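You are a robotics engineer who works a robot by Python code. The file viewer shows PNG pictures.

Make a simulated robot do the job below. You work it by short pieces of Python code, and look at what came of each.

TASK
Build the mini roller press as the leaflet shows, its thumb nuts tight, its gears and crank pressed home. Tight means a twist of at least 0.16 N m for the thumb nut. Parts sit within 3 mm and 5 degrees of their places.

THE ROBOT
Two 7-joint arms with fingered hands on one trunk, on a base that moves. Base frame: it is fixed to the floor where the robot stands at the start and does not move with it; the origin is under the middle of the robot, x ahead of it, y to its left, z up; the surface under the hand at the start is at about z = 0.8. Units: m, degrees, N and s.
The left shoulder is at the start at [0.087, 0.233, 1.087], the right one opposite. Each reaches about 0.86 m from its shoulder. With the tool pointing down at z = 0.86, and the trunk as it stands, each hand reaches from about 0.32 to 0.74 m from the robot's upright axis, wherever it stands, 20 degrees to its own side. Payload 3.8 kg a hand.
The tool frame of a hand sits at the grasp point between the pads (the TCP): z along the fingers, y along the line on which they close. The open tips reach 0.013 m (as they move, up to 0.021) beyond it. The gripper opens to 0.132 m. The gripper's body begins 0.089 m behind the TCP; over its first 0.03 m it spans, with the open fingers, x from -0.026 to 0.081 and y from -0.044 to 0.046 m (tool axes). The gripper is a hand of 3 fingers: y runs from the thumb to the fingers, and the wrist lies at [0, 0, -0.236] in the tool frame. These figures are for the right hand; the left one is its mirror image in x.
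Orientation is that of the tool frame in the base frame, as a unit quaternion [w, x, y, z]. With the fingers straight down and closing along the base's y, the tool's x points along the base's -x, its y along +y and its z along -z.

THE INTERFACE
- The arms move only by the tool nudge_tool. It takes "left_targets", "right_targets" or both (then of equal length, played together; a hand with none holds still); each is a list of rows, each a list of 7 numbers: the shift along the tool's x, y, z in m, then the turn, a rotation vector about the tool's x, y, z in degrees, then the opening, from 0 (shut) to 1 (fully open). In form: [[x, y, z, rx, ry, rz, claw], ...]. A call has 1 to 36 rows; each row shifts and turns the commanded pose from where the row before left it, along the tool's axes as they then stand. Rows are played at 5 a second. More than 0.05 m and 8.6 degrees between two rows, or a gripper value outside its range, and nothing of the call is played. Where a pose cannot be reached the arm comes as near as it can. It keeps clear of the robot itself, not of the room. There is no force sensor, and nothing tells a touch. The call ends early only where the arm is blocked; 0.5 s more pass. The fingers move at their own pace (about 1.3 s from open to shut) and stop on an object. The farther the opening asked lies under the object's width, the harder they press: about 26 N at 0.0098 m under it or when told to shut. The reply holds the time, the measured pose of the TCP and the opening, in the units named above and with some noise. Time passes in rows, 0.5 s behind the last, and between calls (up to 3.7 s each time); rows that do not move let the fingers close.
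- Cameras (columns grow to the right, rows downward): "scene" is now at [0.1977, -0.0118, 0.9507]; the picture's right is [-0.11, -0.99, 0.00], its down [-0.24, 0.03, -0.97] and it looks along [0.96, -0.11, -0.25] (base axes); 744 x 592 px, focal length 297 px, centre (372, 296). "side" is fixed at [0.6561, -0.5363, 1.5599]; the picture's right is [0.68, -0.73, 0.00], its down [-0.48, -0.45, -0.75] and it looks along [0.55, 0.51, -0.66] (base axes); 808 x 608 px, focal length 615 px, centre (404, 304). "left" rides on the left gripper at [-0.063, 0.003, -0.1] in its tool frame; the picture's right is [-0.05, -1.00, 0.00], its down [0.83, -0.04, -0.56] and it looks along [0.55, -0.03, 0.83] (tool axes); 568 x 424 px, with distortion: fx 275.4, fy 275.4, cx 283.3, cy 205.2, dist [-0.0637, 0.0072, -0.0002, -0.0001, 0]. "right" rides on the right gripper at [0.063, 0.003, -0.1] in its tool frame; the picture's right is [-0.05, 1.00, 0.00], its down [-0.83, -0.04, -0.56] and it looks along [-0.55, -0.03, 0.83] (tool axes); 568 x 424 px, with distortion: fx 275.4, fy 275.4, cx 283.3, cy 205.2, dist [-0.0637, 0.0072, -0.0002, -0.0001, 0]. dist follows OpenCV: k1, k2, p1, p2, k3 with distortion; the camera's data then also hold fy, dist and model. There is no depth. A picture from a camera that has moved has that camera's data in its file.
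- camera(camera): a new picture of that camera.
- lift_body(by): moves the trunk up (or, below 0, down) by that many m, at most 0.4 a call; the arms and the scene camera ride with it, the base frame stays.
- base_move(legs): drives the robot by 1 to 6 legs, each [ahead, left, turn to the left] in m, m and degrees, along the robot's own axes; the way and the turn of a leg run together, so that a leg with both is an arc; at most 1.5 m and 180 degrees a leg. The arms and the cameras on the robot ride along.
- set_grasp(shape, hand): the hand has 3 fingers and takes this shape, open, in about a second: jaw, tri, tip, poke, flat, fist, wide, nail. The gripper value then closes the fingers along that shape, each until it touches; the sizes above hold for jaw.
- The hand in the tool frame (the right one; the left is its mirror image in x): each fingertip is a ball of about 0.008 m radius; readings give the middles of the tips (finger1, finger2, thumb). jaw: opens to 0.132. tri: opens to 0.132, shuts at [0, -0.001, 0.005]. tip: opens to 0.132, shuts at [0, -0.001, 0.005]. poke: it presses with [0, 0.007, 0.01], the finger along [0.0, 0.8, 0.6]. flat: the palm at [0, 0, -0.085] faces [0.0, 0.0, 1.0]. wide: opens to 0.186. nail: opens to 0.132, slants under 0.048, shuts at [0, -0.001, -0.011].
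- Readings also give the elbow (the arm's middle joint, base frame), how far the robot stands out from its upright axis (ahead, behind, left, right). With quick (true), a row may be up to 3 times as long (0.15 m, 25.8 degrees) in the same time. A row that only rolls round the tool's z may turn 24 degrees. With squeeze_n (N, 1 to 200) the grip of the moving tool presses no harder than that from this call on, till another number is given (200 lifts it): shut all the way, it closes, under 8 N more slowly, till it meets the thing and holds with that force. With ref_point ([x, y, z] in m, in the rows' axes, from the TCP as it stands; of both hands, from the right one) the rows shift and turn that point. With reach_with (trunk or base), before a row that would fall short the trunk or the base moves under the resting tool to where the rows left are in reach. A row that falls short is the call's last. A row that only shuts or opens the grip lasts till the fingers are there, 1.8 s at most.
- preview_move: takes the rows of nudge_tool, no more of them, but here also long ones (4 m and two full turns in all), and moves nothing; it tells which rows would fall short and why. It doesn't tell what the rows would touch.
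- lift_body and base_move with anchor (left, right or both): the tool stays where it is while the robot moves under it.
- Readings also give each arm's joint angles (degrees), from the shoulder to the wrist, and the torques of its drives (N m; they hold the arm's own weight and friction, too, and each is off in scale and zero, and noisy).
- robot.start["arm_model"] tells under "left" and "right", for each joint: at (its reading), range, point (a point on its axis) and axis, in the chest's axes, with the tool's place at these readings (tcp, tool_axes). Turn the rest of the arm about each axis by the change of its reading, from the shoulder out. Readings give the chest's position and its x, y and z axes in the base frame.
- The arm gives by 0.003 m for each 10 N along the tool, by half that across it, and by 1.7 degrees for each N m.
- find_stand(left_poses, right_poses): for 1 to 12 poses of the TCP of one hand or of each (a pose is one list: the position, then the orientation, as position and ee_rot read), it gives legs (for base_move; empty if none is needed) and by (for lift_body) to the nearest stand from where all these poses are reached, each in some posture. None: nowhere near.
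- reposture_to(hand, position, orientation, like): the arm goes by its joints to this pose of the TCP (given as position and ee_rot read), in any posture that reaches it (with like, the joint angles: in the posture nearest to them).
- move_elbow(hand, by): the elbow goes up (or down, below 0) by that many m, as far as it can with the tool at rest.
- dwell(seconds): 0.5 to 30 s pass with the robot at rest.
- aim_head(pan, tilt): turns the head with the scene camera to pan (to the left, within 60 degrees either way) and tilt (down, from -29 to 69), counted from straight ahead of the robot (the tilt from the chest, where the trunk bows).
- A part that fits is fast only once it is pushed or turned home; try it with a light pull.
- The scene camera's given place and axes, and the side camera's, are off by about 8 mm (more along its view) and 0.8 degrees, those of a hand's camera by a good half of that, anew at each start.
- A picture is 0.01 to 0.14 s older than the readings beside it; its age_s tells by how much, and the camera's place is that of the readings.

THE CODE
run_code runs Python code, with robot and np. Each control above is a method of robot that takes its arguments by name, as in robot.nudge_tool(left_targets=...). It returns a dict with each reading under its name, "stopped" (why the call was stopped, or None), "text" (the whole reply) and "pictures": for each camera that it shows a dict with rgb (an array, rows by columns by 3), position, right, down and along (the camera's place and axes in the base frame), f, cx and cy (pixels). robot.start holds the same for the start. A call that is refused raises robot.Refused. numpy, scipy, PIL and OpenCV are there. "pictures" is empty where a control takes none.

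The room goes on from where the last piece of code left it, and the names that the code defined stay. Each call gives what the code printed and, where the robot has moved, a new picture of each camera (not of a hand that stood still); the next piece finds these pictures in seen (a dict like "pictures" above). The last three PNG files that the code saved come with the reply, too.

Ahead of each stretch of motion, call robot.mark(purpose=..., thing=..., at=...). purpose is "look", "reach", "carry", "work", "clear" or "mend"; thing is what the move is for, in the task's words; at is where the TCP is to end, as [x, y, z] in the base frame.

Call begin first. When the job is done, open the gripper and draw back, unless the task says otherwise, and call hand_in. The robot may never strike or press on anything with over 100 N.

Request:
begin()

```text
The code runs in /workdir/runs/start0.
time: 0.0
left_position: [0.4126, 0.1521, 1.1175]
left_ee_rot: [0.001, 0.0, 1.0, 0.0]
left_width: 0.1321
left_shape: jaw
left_fingertips: [[-0.0124, 0.0735, 0.0053], [0.0117, 0.0736, 0.0046], [0.0002, -0.0755, 0.0046]]
left_joint angles: [131.0, 66.7, -55.7, 104.2, -59.3, 115.2, -12.3]
left_joint torques: [11.27, 1.44, 5.53, -2.88, -0.02, -0.03, 0.0]
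left_elbow: [0.3301, 0.4018, 1.2136]
right_position: [0.4123, -0.1554, 1.1157]
right_ee_rot: [0.0, 0.001, 1.0, 0.0]
right_width: 0.1318
right_shape: jaw
right_fingertips: [[0.0128, 0.0743, 0.0044], [-0.0121, 0.0745, 0.0046], [0.0003, -0.0755, 0.0041]]
right_joint angles: [130.2, 67.1, -55.1, 104.9, 120.6, -115.2, -12.1]
right_joint torques: [12.25, 0.77, 5.96, -3.1, 0.02, 0.15, 0.01]
right_elbow: [0.332, -0.4058, 1.2078]
trunk travel left (down, up): [-0.375, 0.107]
robot x, y, heading: [0.0014, -0.0026, -0.0]
stands out: [0.499, 0.28, 0.476, 0.478]
chest position: [0.0406, -0.0004, 1.0741]
chest axes: [[0.8929, 0.0, -0.4503], [0.0, 1.0, 0.0], [0.4503, 0.0, 0.8929]]
head pan, tilt: [-6.5, 14.3]
at 0 s; pictures: scene, right, left, side
```

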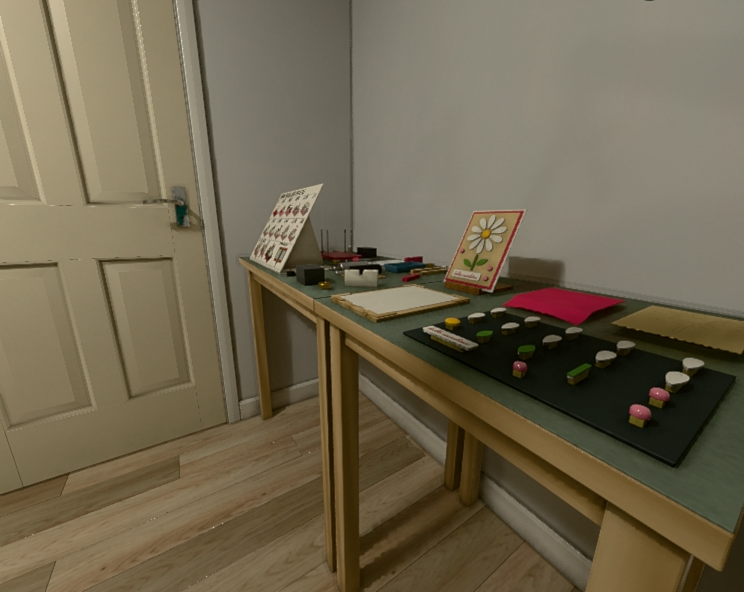

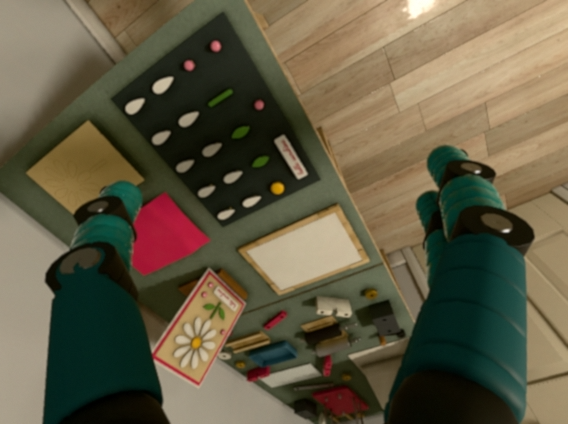

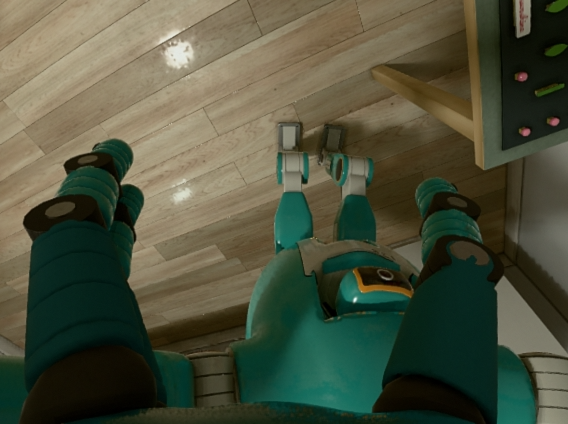

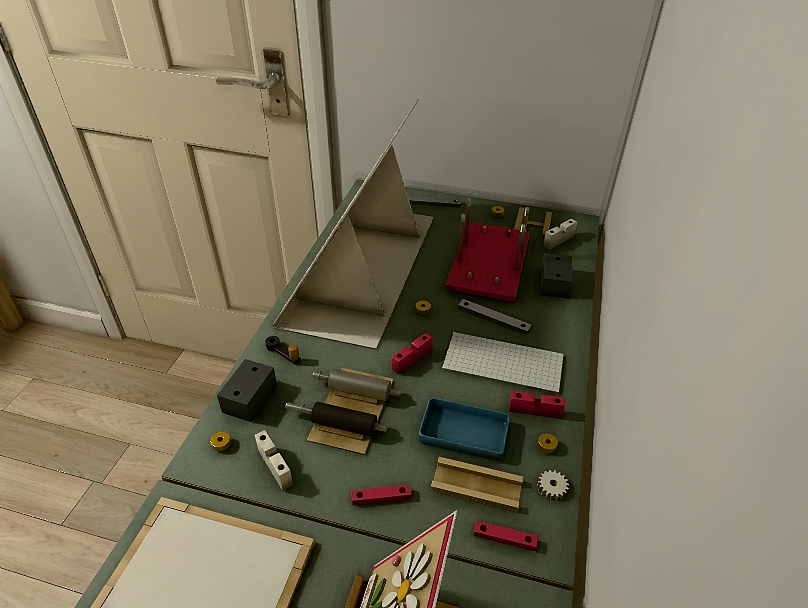

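```python
import numpy as np, cv2
from PIL import Image
s=robot.start
print(s.keys())
for k,v in s.items():
    if k not in('pictures','text'): print(k,v)
for k,p in s['pictures'].items():
    print(k,{a:(b if a!='rgb' else b.shape) for a,b in p.items()})
def save(p,name,crop=None,scale=1):
    im=Image.fromarray(p['rgb'] if isinstance(p,dict) else p)
    if crop: im=im.crop(crop)
    if scale!=1: im=im.resize((int(im.width*scale),int(im.height*scale)),Image.BICUBIC)
    im.save(name)
save(s['pictures']['side'],'a.png',(160,170,620,590),3)
save(s['pictures']['scene'],'b.png',(230,170,530,330),4)
print([m for m in dir(robot) if not m.startswith('_')])
```

```text
dict_keys(['stopped', 'text', 'time', 'left_position', 'left_ee_rot', 'left_width', 'left_shape', 'left_fingertips', 'left_joint angles', 'left_joint torques', 'left_elbow', 'right_position', 'right_ee_rot', 'right_width', 'right_shape', 'right_fingertips', 'right_joint angles', 'right_joint torques', 'right_elbow', 'trunk travel left (down, up)', 'robot x, y, heading', 'stands out', 'chest position', 'chest axes', 'head pan, tilt', 'pictures', 'arm_model'])
stopped None
time 0.0
left_position [0.4126, 0.1521, 1.1175]
left_ee_rot [0.001, 0.0, 1.0, 0.0]
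left_width 0.1321
left_shape jaw
left_fingertips [[-0.0124, 0.0735, 0.0053], [0.0117, 0.0736, 0.0046], [0.0002, -0.0755, 0.0046]]
left_joint angles [131.0, 66.7, -55.7, 104.2, -59.3, 115.2, -12.3]
left_joint torques [11.27, 1.44, 5.53, -2.88, -0.02, -0.03, 0.0]
left_elbow [0.3301, 0.4018, 1.2136]
right_position [0.4123, -0.1554, 1.1157]
right_ee_rot [0.0, 0.001, 1.0, 0.0]
right_width 0.1318
right_shape jaw
right_fingertips [[0.0128, 0.0743, 0.0044], [-0.0121, 0.0745, 0.0046], [0.0003, -0.0755, 0.0041]]
right_joint angles [130.2, 67.1, -55.1, 104.9, 120.6, -115.2, -12.1]
right_joint torques [12.25, 0.77, 5.96, -3.1, 0.02, 0.15, 0.01]
right_elbow [0.332, -0.4058, 1.2078]
trunk travel left (down, up) [-0.375, 0.107]
robot x, y, heading [0.0014, -0.0026, -0.0]
stands out [0.499, 0.28, 0.476, 0.478]
chest position [0.0406, -0.0004, 1.0741]
chest axes [[0.8929, 0.0, -0.4503], [0.0, 1.0, 0.0], [0.4503, 0.0, 0.8929]]
head pan, tilt [-6.5, 14.3]
arm_model {'left': {'at': [131.02, 66.66, -55.69, 104.2, -59.3, 115.16, -12.26], 'range': [[-66.0, 170.0], [-23.0, 147.0], [-147.0, 147.0], [2.0, 144.0], [-164.0, 164.0], [-115.0, 115.0], [-172.0, 172.0]], 'point': [[0.02, 0.1739, 0.0], [0.0354, 0.2329, 0.0323], [0.0828, 0.291, 0.0934], [0.1965, 0.4039, 0.255], [0.2095, 0.3314, 0.3222], [0.2055, 0.1525, 0.4167], [0.2303, 0.1524, 0.3676]], 'axis': [[0.0, -0.9553, -0.2955], [-0.6563, -0.223, 0.7208], [-0.4903, -0.6001, -0.632], [0.8654, -0.2488, -0.4351], [0.0196, 0.8842, -0.4667], [0.8724, 0.2129, 0.44], [-0.4503, 0.0004, 0.8929]], 'slides': [False, False, False, False, False, False, False], 'tcp': [0.312, 0.1524, 0.2057], 'tool_axes': [[-0.8929, -0.0006, -0.4503], [-0.0003, 1.0, -0.0006], [0.4503, -0.0004, -0.8929]]}, 'right': {'at': [130.23, 67.1, -55.07, 104.88, 120.56, -115.17, -12.12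], 'range': [[-66.0, 170.0], [-23.0, 147.0], [-147.0, 147.0], [2.0, 144.0], [-164.0, 164.0], [-115.0, 115.0], [-172.0, 172.0]], 'point': [[0.02, -0.1739, 0.0], [0.0356, -0.233, 0.0321], [0.0831, -0.2918, 0.0924], [0.1973, -0.4067, 0.2522], [0.2102, -0.3342, 0.3194], [0.206, -0.1552, 0.4139], [0.2308, -0.1552, 0.3648]], 'axis': [[0.0, -0.9553, 0.2955], [0.6458, -0.2256, -0.7294], [0.4917, -0.6079, 0.6234], [-0.8639, -0.2509, 0.4367], [-0.0209, 0.8842, 0.4667], [0.8726, -0.2118, 0.4402], [0.4506, 0.0009, -0.8927]], 'slides': [False, False, False, False, False, False, False], 'tcp': [0.3125, -0.155, 0.2029], 'tool_axes': [[-0.8927, 0.0018, -0.4506], [0.0012, 1.0, 0.0016], [0.4506, 0.0009, -0.8927]]}}
scene {'position': array([ 0.1977, -0.0118,  0.9507]), 'right': array([-0.114 , -0.9935,  0.    ]), 'down': array([-0.2447,  0.0281, -0.9692]), 'along': array([ 0.9629, -0.1105, -0.2463]), 'f': 297.3, 'cx': 372.0, 'cy': 296.0, 'age_s': 0.04, 'rgb': (592, 744, 3)}
right {'position': array([ 0.3476, -0.1513,  1.2161]), 'right': array([5.300e-02, 9.986e-01, 4.000e-04]), 'down': array([ 0.8311, -0.0444,  0.5543]), 'along': array([ 0.5536, -0.029 , -0.8324]), 'f': 275.4, 'cx': 283.3, 'cy': 205.2, 'fy': 275.4, 'dist': array([-0.0637,  0.0072, -0.0002, -0.0001,  0.    ]), 'model': 'radial', 'age_s': 0.016, 'rgb': (424, 568, 3)}
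left {'position': array([0.4754, 0.1545, 1.2177]), 'right': array([ 5.220e-02, -9.986e-01, -6.000e-04]), 'down': array([-0.8299, -0.0437,  0.5563]), 'along': array([-0.5555, -0.0286, -0.831 ]), 'f': 275.4, 'cx': 283.3, 'cy': 205.2, 'fy': 275.4, 'dist': array([-0.0637,  0.0072, -0.0002, -0.0001,  0.    ]), 'model': 'radial', 'age_s': 0.031, 'rgb': (424, 568, 3)}
side {'position': array([ 0.6561, -0.5363,  1.5599]), 'right': array([ 0.6821, -0.7313,  0.    ]), 'down': array([-0.4802, -0.4479, -0.7542]), 'along': array([ 0.5515,  0.5144, -0.6567]), 'f': 615.0, 'cx': 404.0, 'cy': 304.0, 'age_s': 0.107, 'rgb': (608, 808, 3)}
['Refused', 'start']
at 0 s; pictures: a.png, b.png
```

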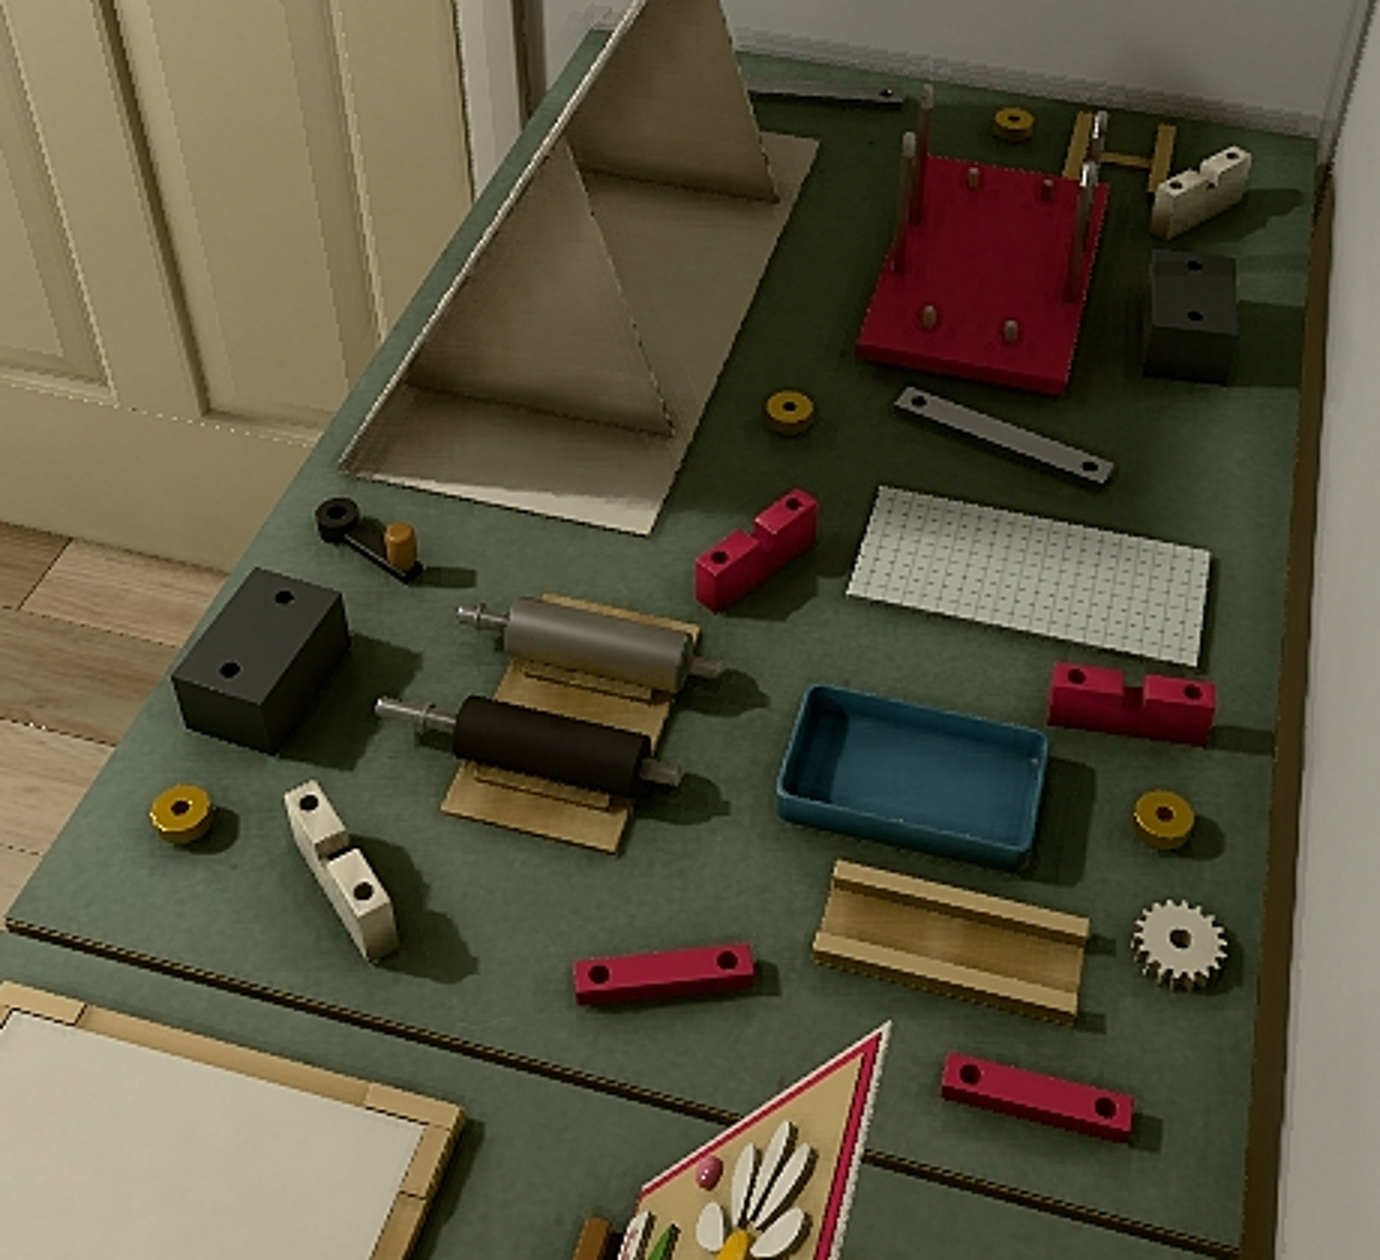

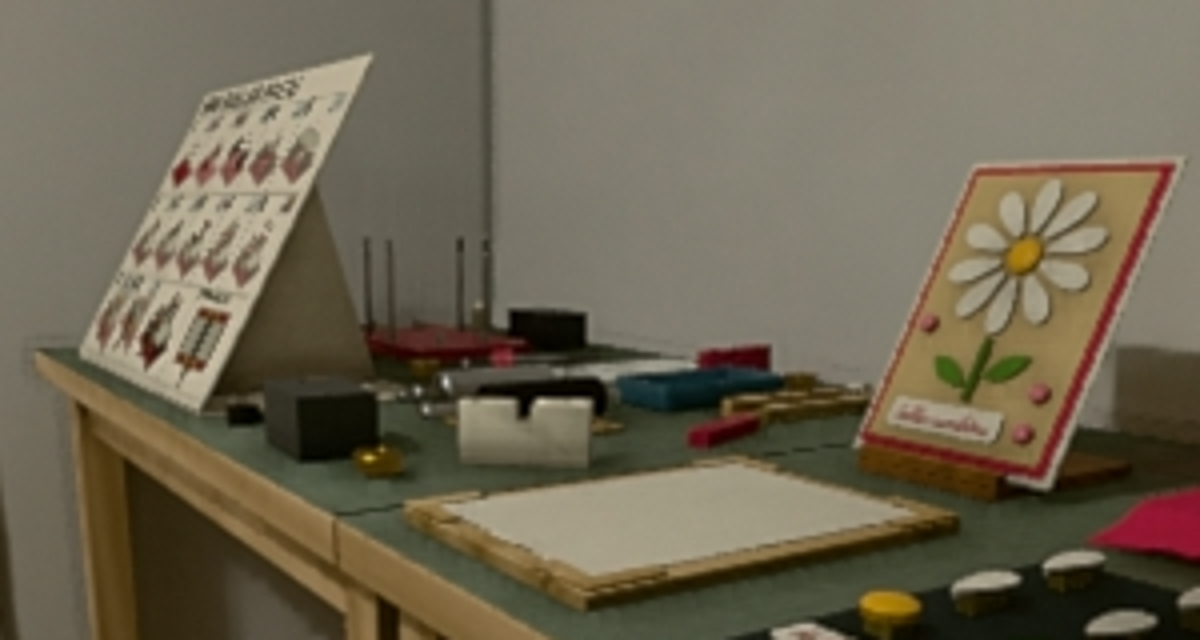

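```python
def cam_axes(p): return np.array([p['right'],p['down'],p['along']],float)
def project(p,P):
    P=np.asarray(P,float); q=(P-np.asarray(p['position']))@cam_axes(p).T
    x=q[...,0]/q[...,2]; y=q[...,1]/q[...,2]
    if 'dist' in p and p['dist'] is not None:
        k1,k2,p1,p2,k3=p['dist']; r2=x*x+y*y; d=1+k1*r2+k2*r2*r2+k3*r2**3
        x,y=x*d+2*p1*x*y+p2*(r2+2*x*x), y*d+p1*(r2+2*y*y)+2*p2*x*y
    return np.stack([p['cx']+p['f']*x,p['cy']+p.get('fy',p['f'])*y],-1)
def ray(p,uv):
    u,v=uv
    x=(u-p['cx'])/p['f']; y=(v-p['cy'])/p.get('fy',p['f'])
    if 'dist' in p and p['dist'] is not None:
        K=np.array([[p['f'],0,p['cx']],[0,p.get('fy',p['f']),p['cy']],[0,0,1.]])
        r=cv2.undistortPointsIter(np.array([[[u,v]]],float),K,np.array(p['dist'],float),None,None,(3,50,1e-10))[0,0]; x,y=r
    d=np.array([x,y,1.])@cam_axes(p); return d/np.linalg.norm(d)
def hit(p,uv,z):
    d=ray(p,uv); o=np.asarray(p['position']); return o+d*(z-o[2])/d[2]
def tri(obs):
    A=np.zeros((3,3)); b=np.zeros(3)
    for p,uv in obs:
        d=ray(p,uv); M=np.eye(3)-np.outer(d,d); A+=M; b+=M@np.asarray(p['position'])
    X=np.linalg.solve(A,b)
    return X,[np.round(project(p,X)-np.array(uv),1) for p,uv in obs]
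side=s['pictures']['side']; sc=s['pictures']['scene']
for n,uv in dict(fl=(360,181),nl=(163,477),nr=(573,585),fr=(598,215),base1=(446,288),base2=(515,299),base3=(529,232),base4=(468,223),lf1=(273,325),lf2=(377,347),lf3=(432,217)).items():
    print(n,hit(side,uv,0.8).round(3))
print(tri([(side,(163,477)),(sc,(313.5,299))]))
print(tri([(side,(220,438)),(sc,(325,284))]))
print(tri([(side,(418,100)),(sc,(323,183.5))]))
print(tri([(side,(273,325)),(sc,(279,273))]))
for n,uv in dict(a=(741,539),b=(313.5,299),c=(239,258)).items(): print(n,hit(sc,uv,0.8))
for n,uv in dict(wall_floor=(360,388),wall_floor2=(585,591),door=(235,420),door2=(0,495)).items(): print(n,hit(sc,uv,0.0))
```

```text
fl [1.556 0.45  0.8  ]
nl [0.787 0.054 0.8  ]
nr [ 1.05  -0.454  0.8  ]
fr [ 1.817 -0.053  0.8  ]
base1 [1.384 0.032 0.8  ]
base2 [ 1.449 -0.085  0.8  ]
base3 [1.654 0.023 0.8  ]
base4 [1.591 0.142 0.8  ]
lf1 [1.09  0.193 0.8  ]
lf2 [1.179 0.016 0.8  ]
lf3 [1.555 0.216 0.8  ]
(array([0.78486563, 0.04421264, 0.80196442]), [array([2.3, 4.1]), array([-2.7, -2. ])])
(array([0.87326361, 0.02692925, 0.81596177]), [array([3.4, 6.1]), array([-3.5, -2.7])])
(array([1.37341614, 0.06603589, 1.12235568]), [array([16.2, 27.9]), array([ -9.1, -11.8])])
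(array([1.08061295, 0.16827159, 0.80960076]), [array([3.6, 5.2]), array([-3.1, -2.5])])
a [ 0.28787483 -0.20344492  0.8       ]
b [0.77610281 0.03838359 0.8       ]
c [1.48432248 0.39487674 0.8       ]
wall_floor [ 1.74984553 -0.11919528  0.        ]
wall_floor2 [ 7.00136251e-01 -6.37001101e-01  1.11022302e-16]
door [1.5325007  0.51289917 0.        ]
door2 [1.19801539 1.21123988 0.        ]
at 0 s; pictures: none, as the robot has not moved
```

```python
TH=np.radians(27.2)
U=np.array([np.cos(TH),np.sin(TH),0]); N=np.array([np.sin(TH),-np.cos(TH),0]); Z=np.array([0,0,1.])
O=np.array([0.787,0.054,0])
# table frame T: a = into table (robot ahead), b = robot's left (along table to the far wall)
def T2B(a,b,z=0.8): return O+N*np.asarray(a)[...,None]+U*np.asarray(b)[...,None]+Z*np.asarray(z)[...,None]
def B2T(P): P=np.asarray(P); d=P-O; return np.stack([d@N,d@U,P[...,2]],-1)
def ortho(p,arange,brange,z=0.8,res=0.001,name=None,grid=0.05):
    aa=np.arange(arange[1],arange[0],-res); bb=np.arange(brange[1],brange[0],-res)
    A,B=np.meshgrid(aa,bb,indexing='ij')
    uv=project(p,T2B(A,B,np.full(A.shape,z))).astype(np.float32)
    im=cv2.remap(p['rgb'],uv[...,0],uv[...,1],cv2.INTER_CUBIC)
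    im=np.ascontiguousarray(im)
    if grid:
        for a in np.arange(np.ceil(arange[0]/grid)*grid,arange[1],grid):
            r=int(round((arange[1]-a)/res)); cv2.line(im,(0,r),(12,r),(255,255,0),1); cv2.putText(im,'%.2f'%a,(14,r+4),0,0.4,(255,255,0),1)
            for b in np.arange(np.ceil(brange[0]/grid)*grid,brange[1],grid):
                c=int(round((brange[1]-b)/res)); cv2.drawMarker(im,(c,r),(0,255,255),cv2.MARKER_CROSS,5,1)
        for b in np.arange(np.ceil(brange[0]/grid)*grid,brange[1],grid):
            c=int(round((brange[1]-b)/res)); cv2.line(im,(c,0),(c,12),(255,255,0),1); cv2.putText(im,'%.2f'%b,(c-14,24),0,0.4,(255,255,0),1)
    if name: Image.fromarray(im).save(name)
    return im
ortho(side,(-0.1,0.65),(-0.15,0.95),0.8,0.0008,'a.png');
print(B2T(np.array([0,0,0.])))
for n,uv in dict(wall_floor=(360,388),wall_floor2=(585,591),door=(235,420),door2=(0,495)).items(): print(n,B2T(hit(sc,uv,0.0)))
X,r=tri([(side,(418,100)),(sc,(323,183.5))]); print(B2T(X),r)
X,r=tri([(side,(218,81)),(sc,(143,202))]); print('handle',B2T(X),r)
X,r=tri([(side,(418,100)),(sc,(282,194))]); print(B2T(X),r)
```

```text
[-0.31170758 -0.72465397  0.        ]
wall_floor [0.59415741 0.77720337 0.        ]
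wall_floor2 [ 5.74882453e-01 -3.93113211e-01  1.11022302e-16]
door [-0.06738561  0.87282238  0.        ]
door2 [-0.84139381  0.89453577  0.        ]
[0.25734469 0.5270697  1.12235568] [array([16.2, 27.9]), array([ -9.1, -11.8])]
handle [-0.28334029  0.79583393  1.02720141] [array([6.1, 6.6]), array([-4.8, -4.3])]
[0.18756839 0.72622026 1.0673837 ] [array([4.6, 6.7]), array([-2.8, -2.9])]
at 0 s; pictures: a.png
```

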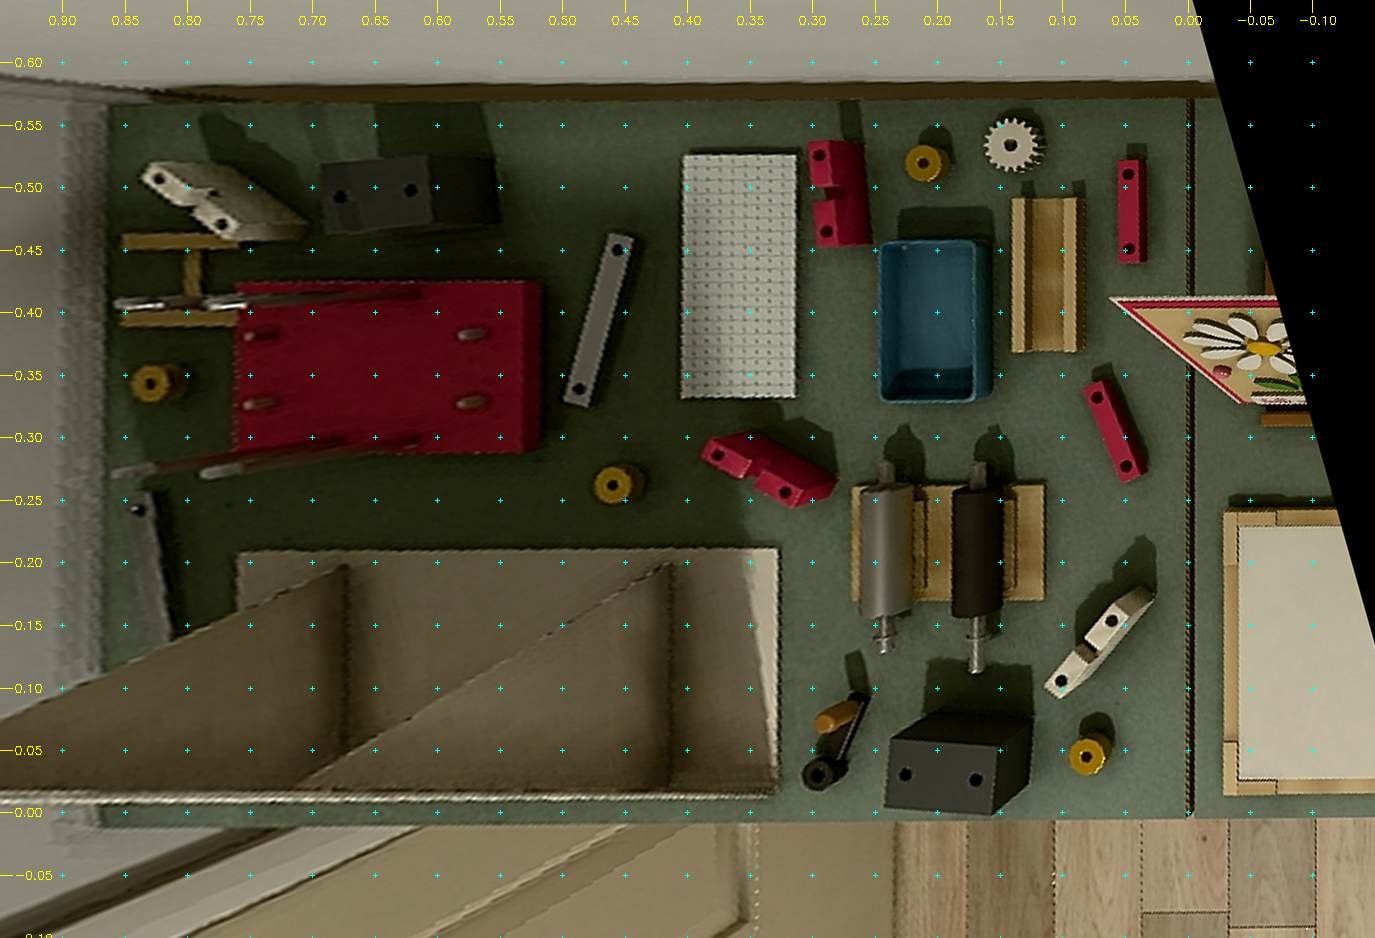

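```python
P0=s['pictures']
def ortho2(p,arange,brange,z,res):
    aa=np.arange(arange[1],arange[0],-res); bb=np.arange(brange[1],brange[0],-res)
    A,B=np.meshgrid(aa,bb,indexing='ij'); W=T2B(A,B,np.full(A.shape,z))
    q=(W-p['position'])@cam_axes(p).T
    ok=(q[...,2]>0.01)&(np.hypot(q[...,0],q[...,1])<2.0*q[...,2])
    im=ortho(p,arange,brange,z,res,None,0.25); im[~ok]=0; return im
ims=[ortho2(P0[k],(-1.6,0.6),(-1.4,1.0),0.0,0.004) for k in ('scene','left','right','side')]
Image.fromarray(np.vstack([np.hstack(ims[:2]),np.hstack(ims[2:])])).save('a.png')
print(B2T(hit(side,(10,328),0)), hit(P0['left'],(290,135),0.03),hit(P0['left'],(335,135),0.03))
```

```text
[-1.38743948  0.81068023  0.        ] [0.05831548 0.10347733 0.03      ] [ 0.06954452 -0.09681857  0.03      ]
at 0 s; pictures: a.png
```

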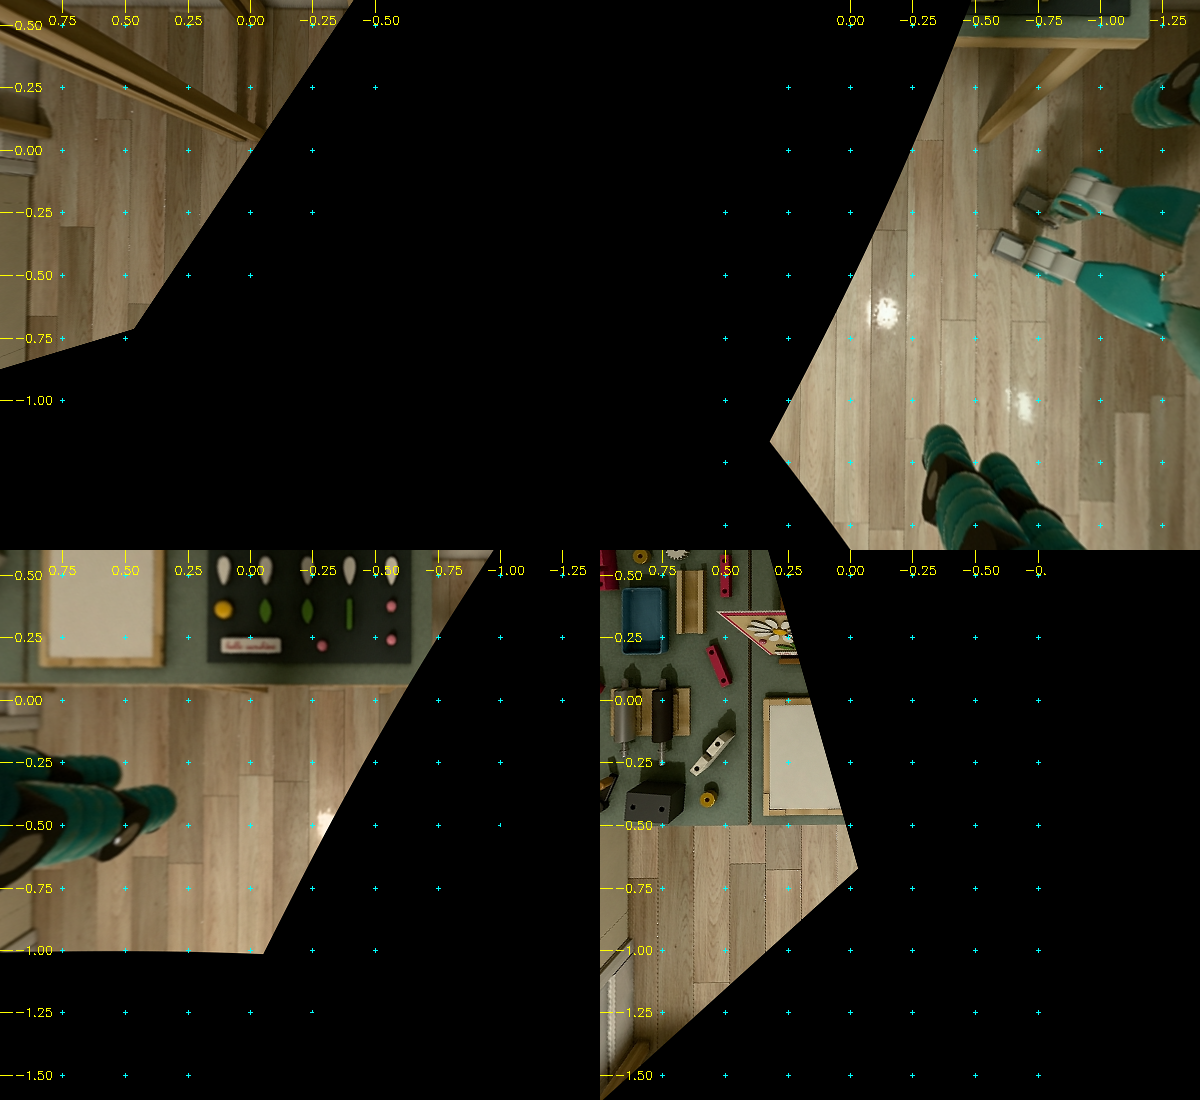

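```python
from scipy.spatial.transform import Rotation as Rot
LOG=[]
state={'r':s}
def upd(r):
    state['r']=r; LOG.append(r)
    if r.get('stopped'): print('STOPPED:',r['stopped'])
    return r
def base_pose():
    x,y,h=state['r']['robot x, y, heading']; return np.array([x,y]),h
def leg_to(a,b,hrel):
    xy,h=base_pose(); tgt=T2B(a,b)[:2]; H=27.2-90+hrel
    dh=(H-h+180)%360-180; th=np.radians(dh); c,sn=np.cos(np.radians(h)),np.sin(np.radians(h))
    D=np.array([[c,sn],[-sn,c]])@(tgt-xy)
    if abs(th)>1e-4:
        M=np.array([[np.sin(th),-(1-np.cos(th))],[1-np.cos(th),np.sin(th)]])/th; D=np.linalg.solve(M,D)
    return [float(D[0]),float(D[1]),float(dh)]
def where():
    xy,h=base_pose(); t=B2T(np.array([xy[0],xy[1],0])); print('base a,b,hrel',t[:2].round(3),round(h+62.8,1))
leg=leg_to(-0.55,0.33,0); print(leg)
robot.mark(purpose='look',thing='leaflet',at=[float(x) for x in T2B(-0.14,0.485,1.117)])
r=upd(robot.base_move(legs=[leg])); print(r['text']); where()
r=upd(robot.aim_head(pan=22,tilt=5)); print(r['head pan, tilt'])
```

```text
[0.3613593820322676, 1.0790516883455648, -62.8]
time: 9.7
left_position: [1.1467, 0.3996, 1.1169]
left_ee_rot: [0.0, 0.52, 0.854, 0.0]
left_width: 0.1321
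left_shape: jaw
left_fingertips: [[-0.0124, 0.0735, 0.0053], [0.0117, 0.0736, 0.0046], [0.0002, -0.0755, 0.0046]]
left_joint angles: [131.0, 66.7, -55.7, 104.2, -59.3, 115.2, -12.3]
left_joint torques: [11.25, 1.49, 5.45, -2.84, -0.04, -0.04, 0.03]
left_elbow: [1.3348, 0.589, 1.215]
right_position: [0.875, 0.259, 1.1146]
right_ee_rot: [0.0, 0.52, 0.854, 0.001]
right_width: 0.1318
right_shape: jaw
right_fingertips: [[0.0128, 0.0743, 0.0044], [-0.0121, 0.0745, 0.0046], [0.0003, -0.0755, 0.0041]]
right_joint angles: [130.2, 67.1, -55.1, 104.9, 120.6, -115.2, -12.1]
right_joint torques: [12.0, 0.46, 6.25, -2.58, 0.04, 0.18, 0.09]
right_elbow: [0.6165, 0.2148, 1.2117]
trunk travel left (down, up): [-0.375, 0.107]
robot x, y, heading: [0.8232, 0.6922, -62.7]
stands out: [0.499, 0.28, 0.475, 0.479]
chest position: [0.8426, 0.659, 1.0753]
chest axes: [[0.4109, -0.7928, -0.4501], [0.8879, 0.46, 0.0004], [0.2067, -0.3998, 0.893]]
head pan, tilt: [-6.5, 14.3]
cut short: leg 1
base a,b,hrel [-0.551  0.324] 0.1
[22.0, 5.0]
at 11 s; pictures: scene, right, left, side
```

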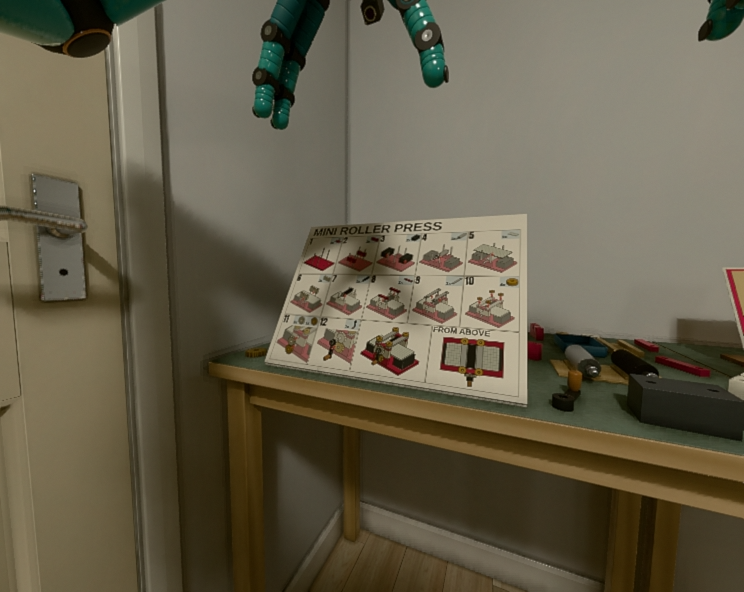

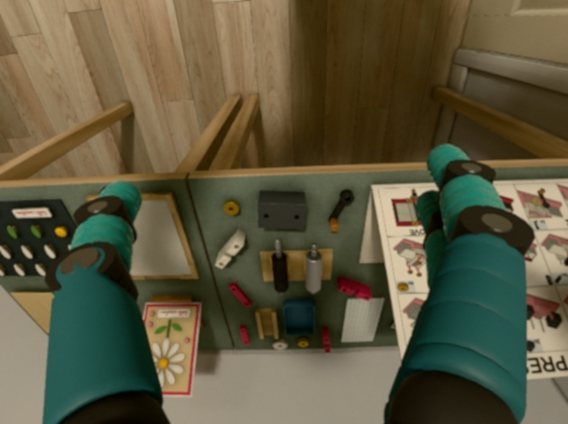

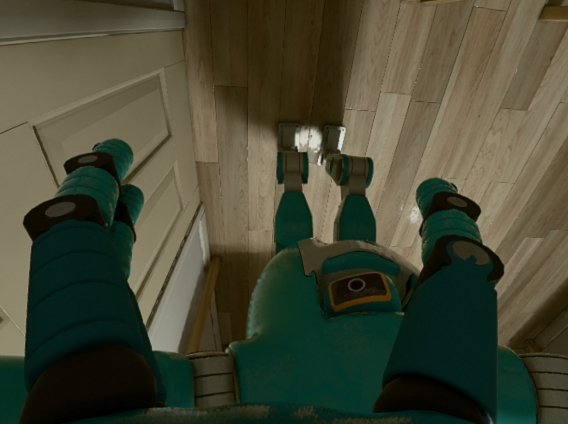

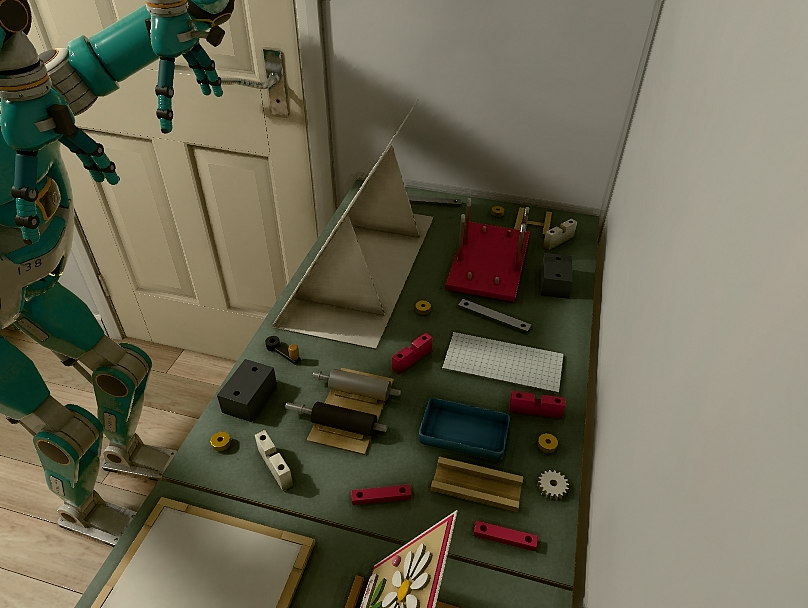

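```python
def grab(cam,n=1):
    ps=[robot.camera(camera=cam) for _ in range(n)]
    state['r']=ps[-1]
    p=dict(ps[-1]['pictures'][cam])
    if n>1:
        p['rgb']=np.mean([q['pictures'][cam]['rgb'] for q in ps],0).round().astype(np.uint8)
        for k in('position','right','down','along'): p[k]=np.mean([q['pictures'][cam][k] for q in ps],0)
    return p
sc1=grab('scene',4); rt1=grab('right',3); sd1=grab('side',4)
def rectify(p,corners,name,W=1680,H=1188):
    M=cv2.getPerspectiveTransform(np.float32(corners),np.float32([[0,0],[W,0],[W,H],[0,H]]))
    im=cv2.warpPerspective(p['rgb'],M,(W,H),flags=cv2.INTER_LANCZOS4); Image.fromarray(im).save(name); return im
rectify(sc1,[(310,226),(527,214),(528,403),(265,363)],'a.png');
print(state['r'].keys())
```

```text
dict_keys(['stopped', 'text', 'taken', 'pictures'])
at 11 s; pictures: a.png
```

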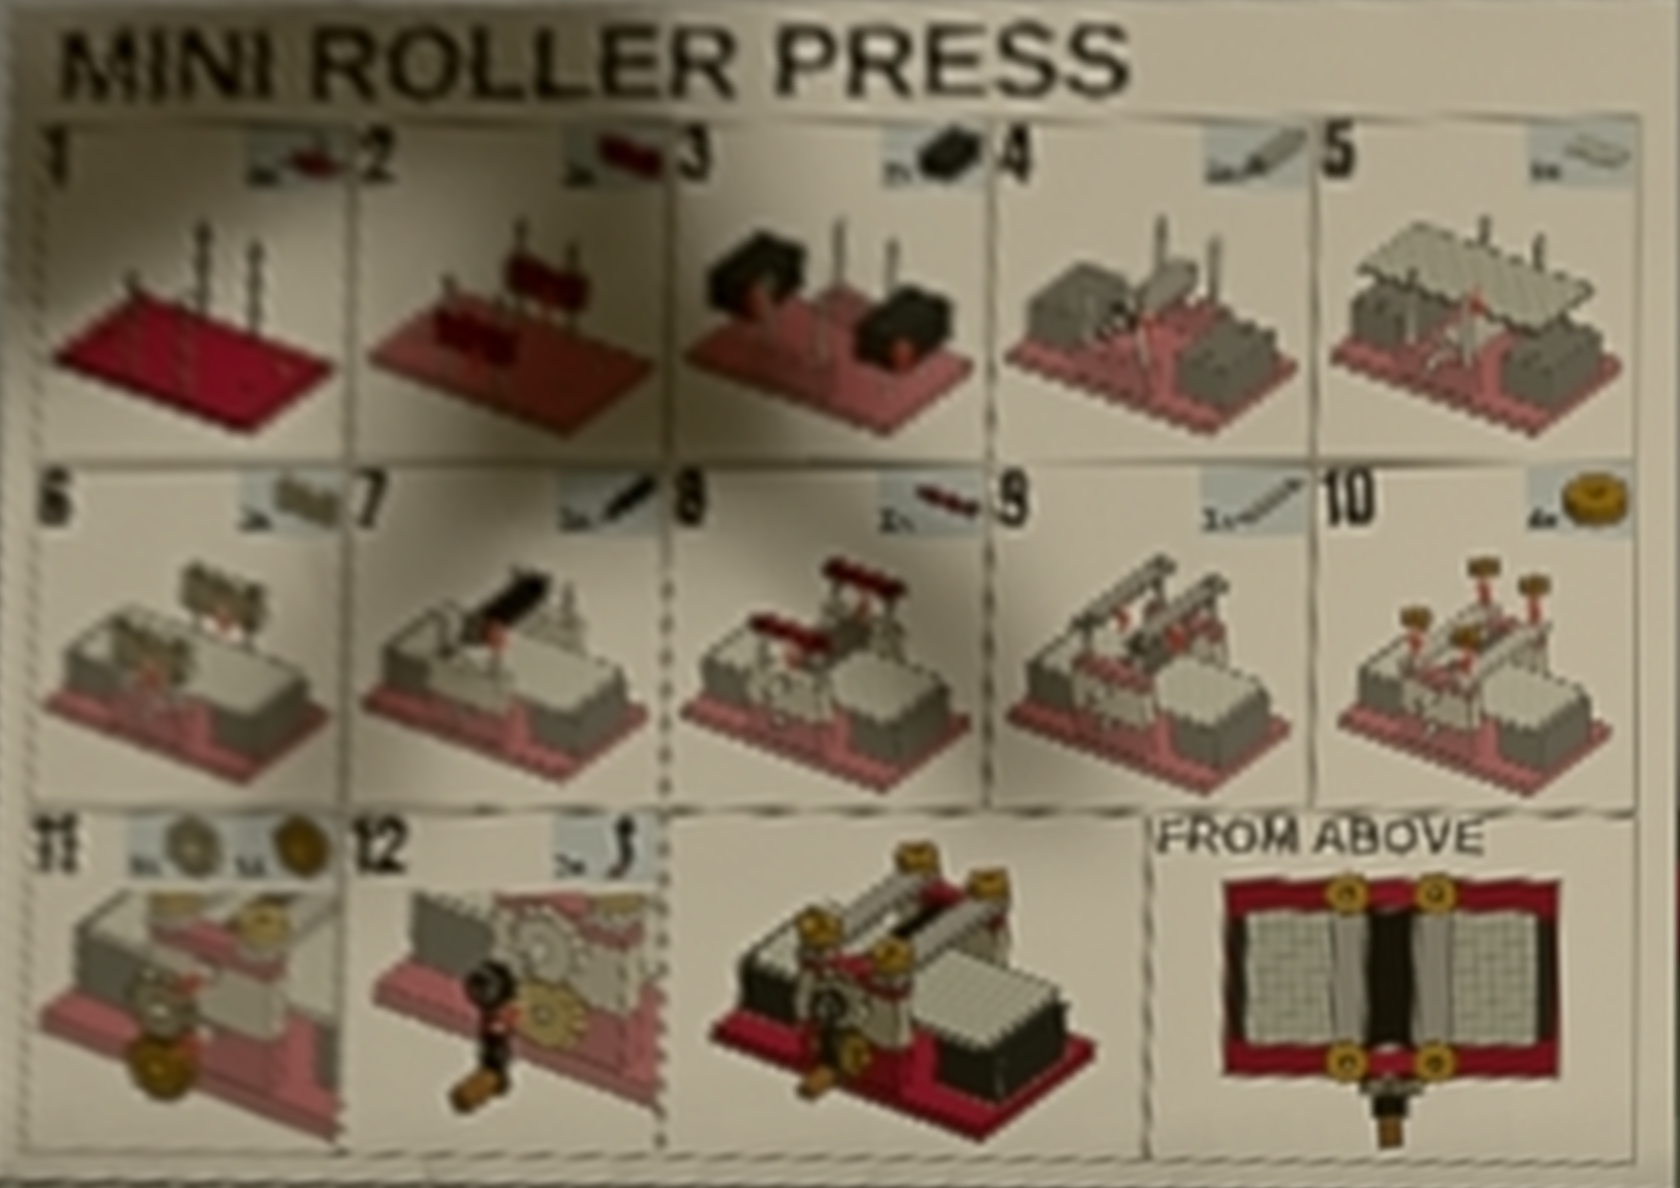

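```python
state['r']=LOG[-1]
def grab(cam,n=1):
    ps=[robot.camera(camera=cam) for _ in range(n)]
    p=dict(ps[-1]['pictures'][cam])
    if n>1:
        p['rgb']=np.mean([q['pictures'][cam]['rgb'] for q in ps],0).round().astype(np.uint8)
        for k in('position','right','down','along'): p[k]=np.mean([q['pictures'][cam][k] for q in ps],0)
        p['pos_sd']=np.std([q['pictures'][cam]['position'] for q in ps],0)
    p['cam']=cam
    return p
def zoom(p,box,sc,name=None,gamma=1.0,step=10,marks=None):
    x0,y0,x1,y1=box; im=p['rgb'] if isinstance(p,dict) else p
    M=np.array([[sc,0,-x0*sc],[0,sc,-y0*sc]],float)
    o=cv2.warpAffine(im,M,(int((x1-x0)*sc),int((y1-y0)*sc)),flags=cv2.INTER_CUBIC)
    if gamma!=1: o=(255*(o/255.)**gamma).astype(np.uint8)
    o=np.ascontiguousarray(o)
    if step:
        for x in range(int(np.ceil(x0/step))*step,int(x1),step):
            c=int((x-x0)*sc); cv2.line(o,(c,0),(c,8),(255,255,0),1); cv2.putText(o,str(x),(c-12,20),0,0.4,(255,255,0),1)
        for y in range(int(np.ceil(y0/step))*step,int(y1),step):
            c=int((y-y0)*sc); cv2.line(o,(0,c),(8,c),(255,255,0),1); cv2.putText(o,str(y),(10,c+4),0,0.4,(255,255,0),1)
    if marks is not None:
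        for u,v in np.asarray(marks).reshape(-1,2): cv2.circle(o,(int(round((u-x0)*sc*16)),int(round((v-y0)*sc*16))),24,(0,255,255),-1,cv2.LINE_AA,4)
    if name: Image.fromarray(o).save(name)
    return o
sd1=grab('side',10); rt1=grab('right',8); sc1=grab('scene',8)
print(rt1['pos_sd'],sc1['pos_sd'],sd1['pos_sd'], robot.camera(camera='right')['text'])
zoom(sd1,(400,180,600,340),7,'a.png',0.7);
zoom(sd1,(200,320,440,510),6,'b.png',0.7);
zoom(sd1,(410,320,600,560),6,'c.png',0.7);
```

```text
[1.11022302e-16 0.00000000e+00 2.22044605e-16] [1.11022302e-16 1.11022302e-16 2.22044605e-16] [1.11022302e-16 1.11022302e-16 2.22044605e-16] taken
at 11 s; pictures: a.png, b.png, c.png
```

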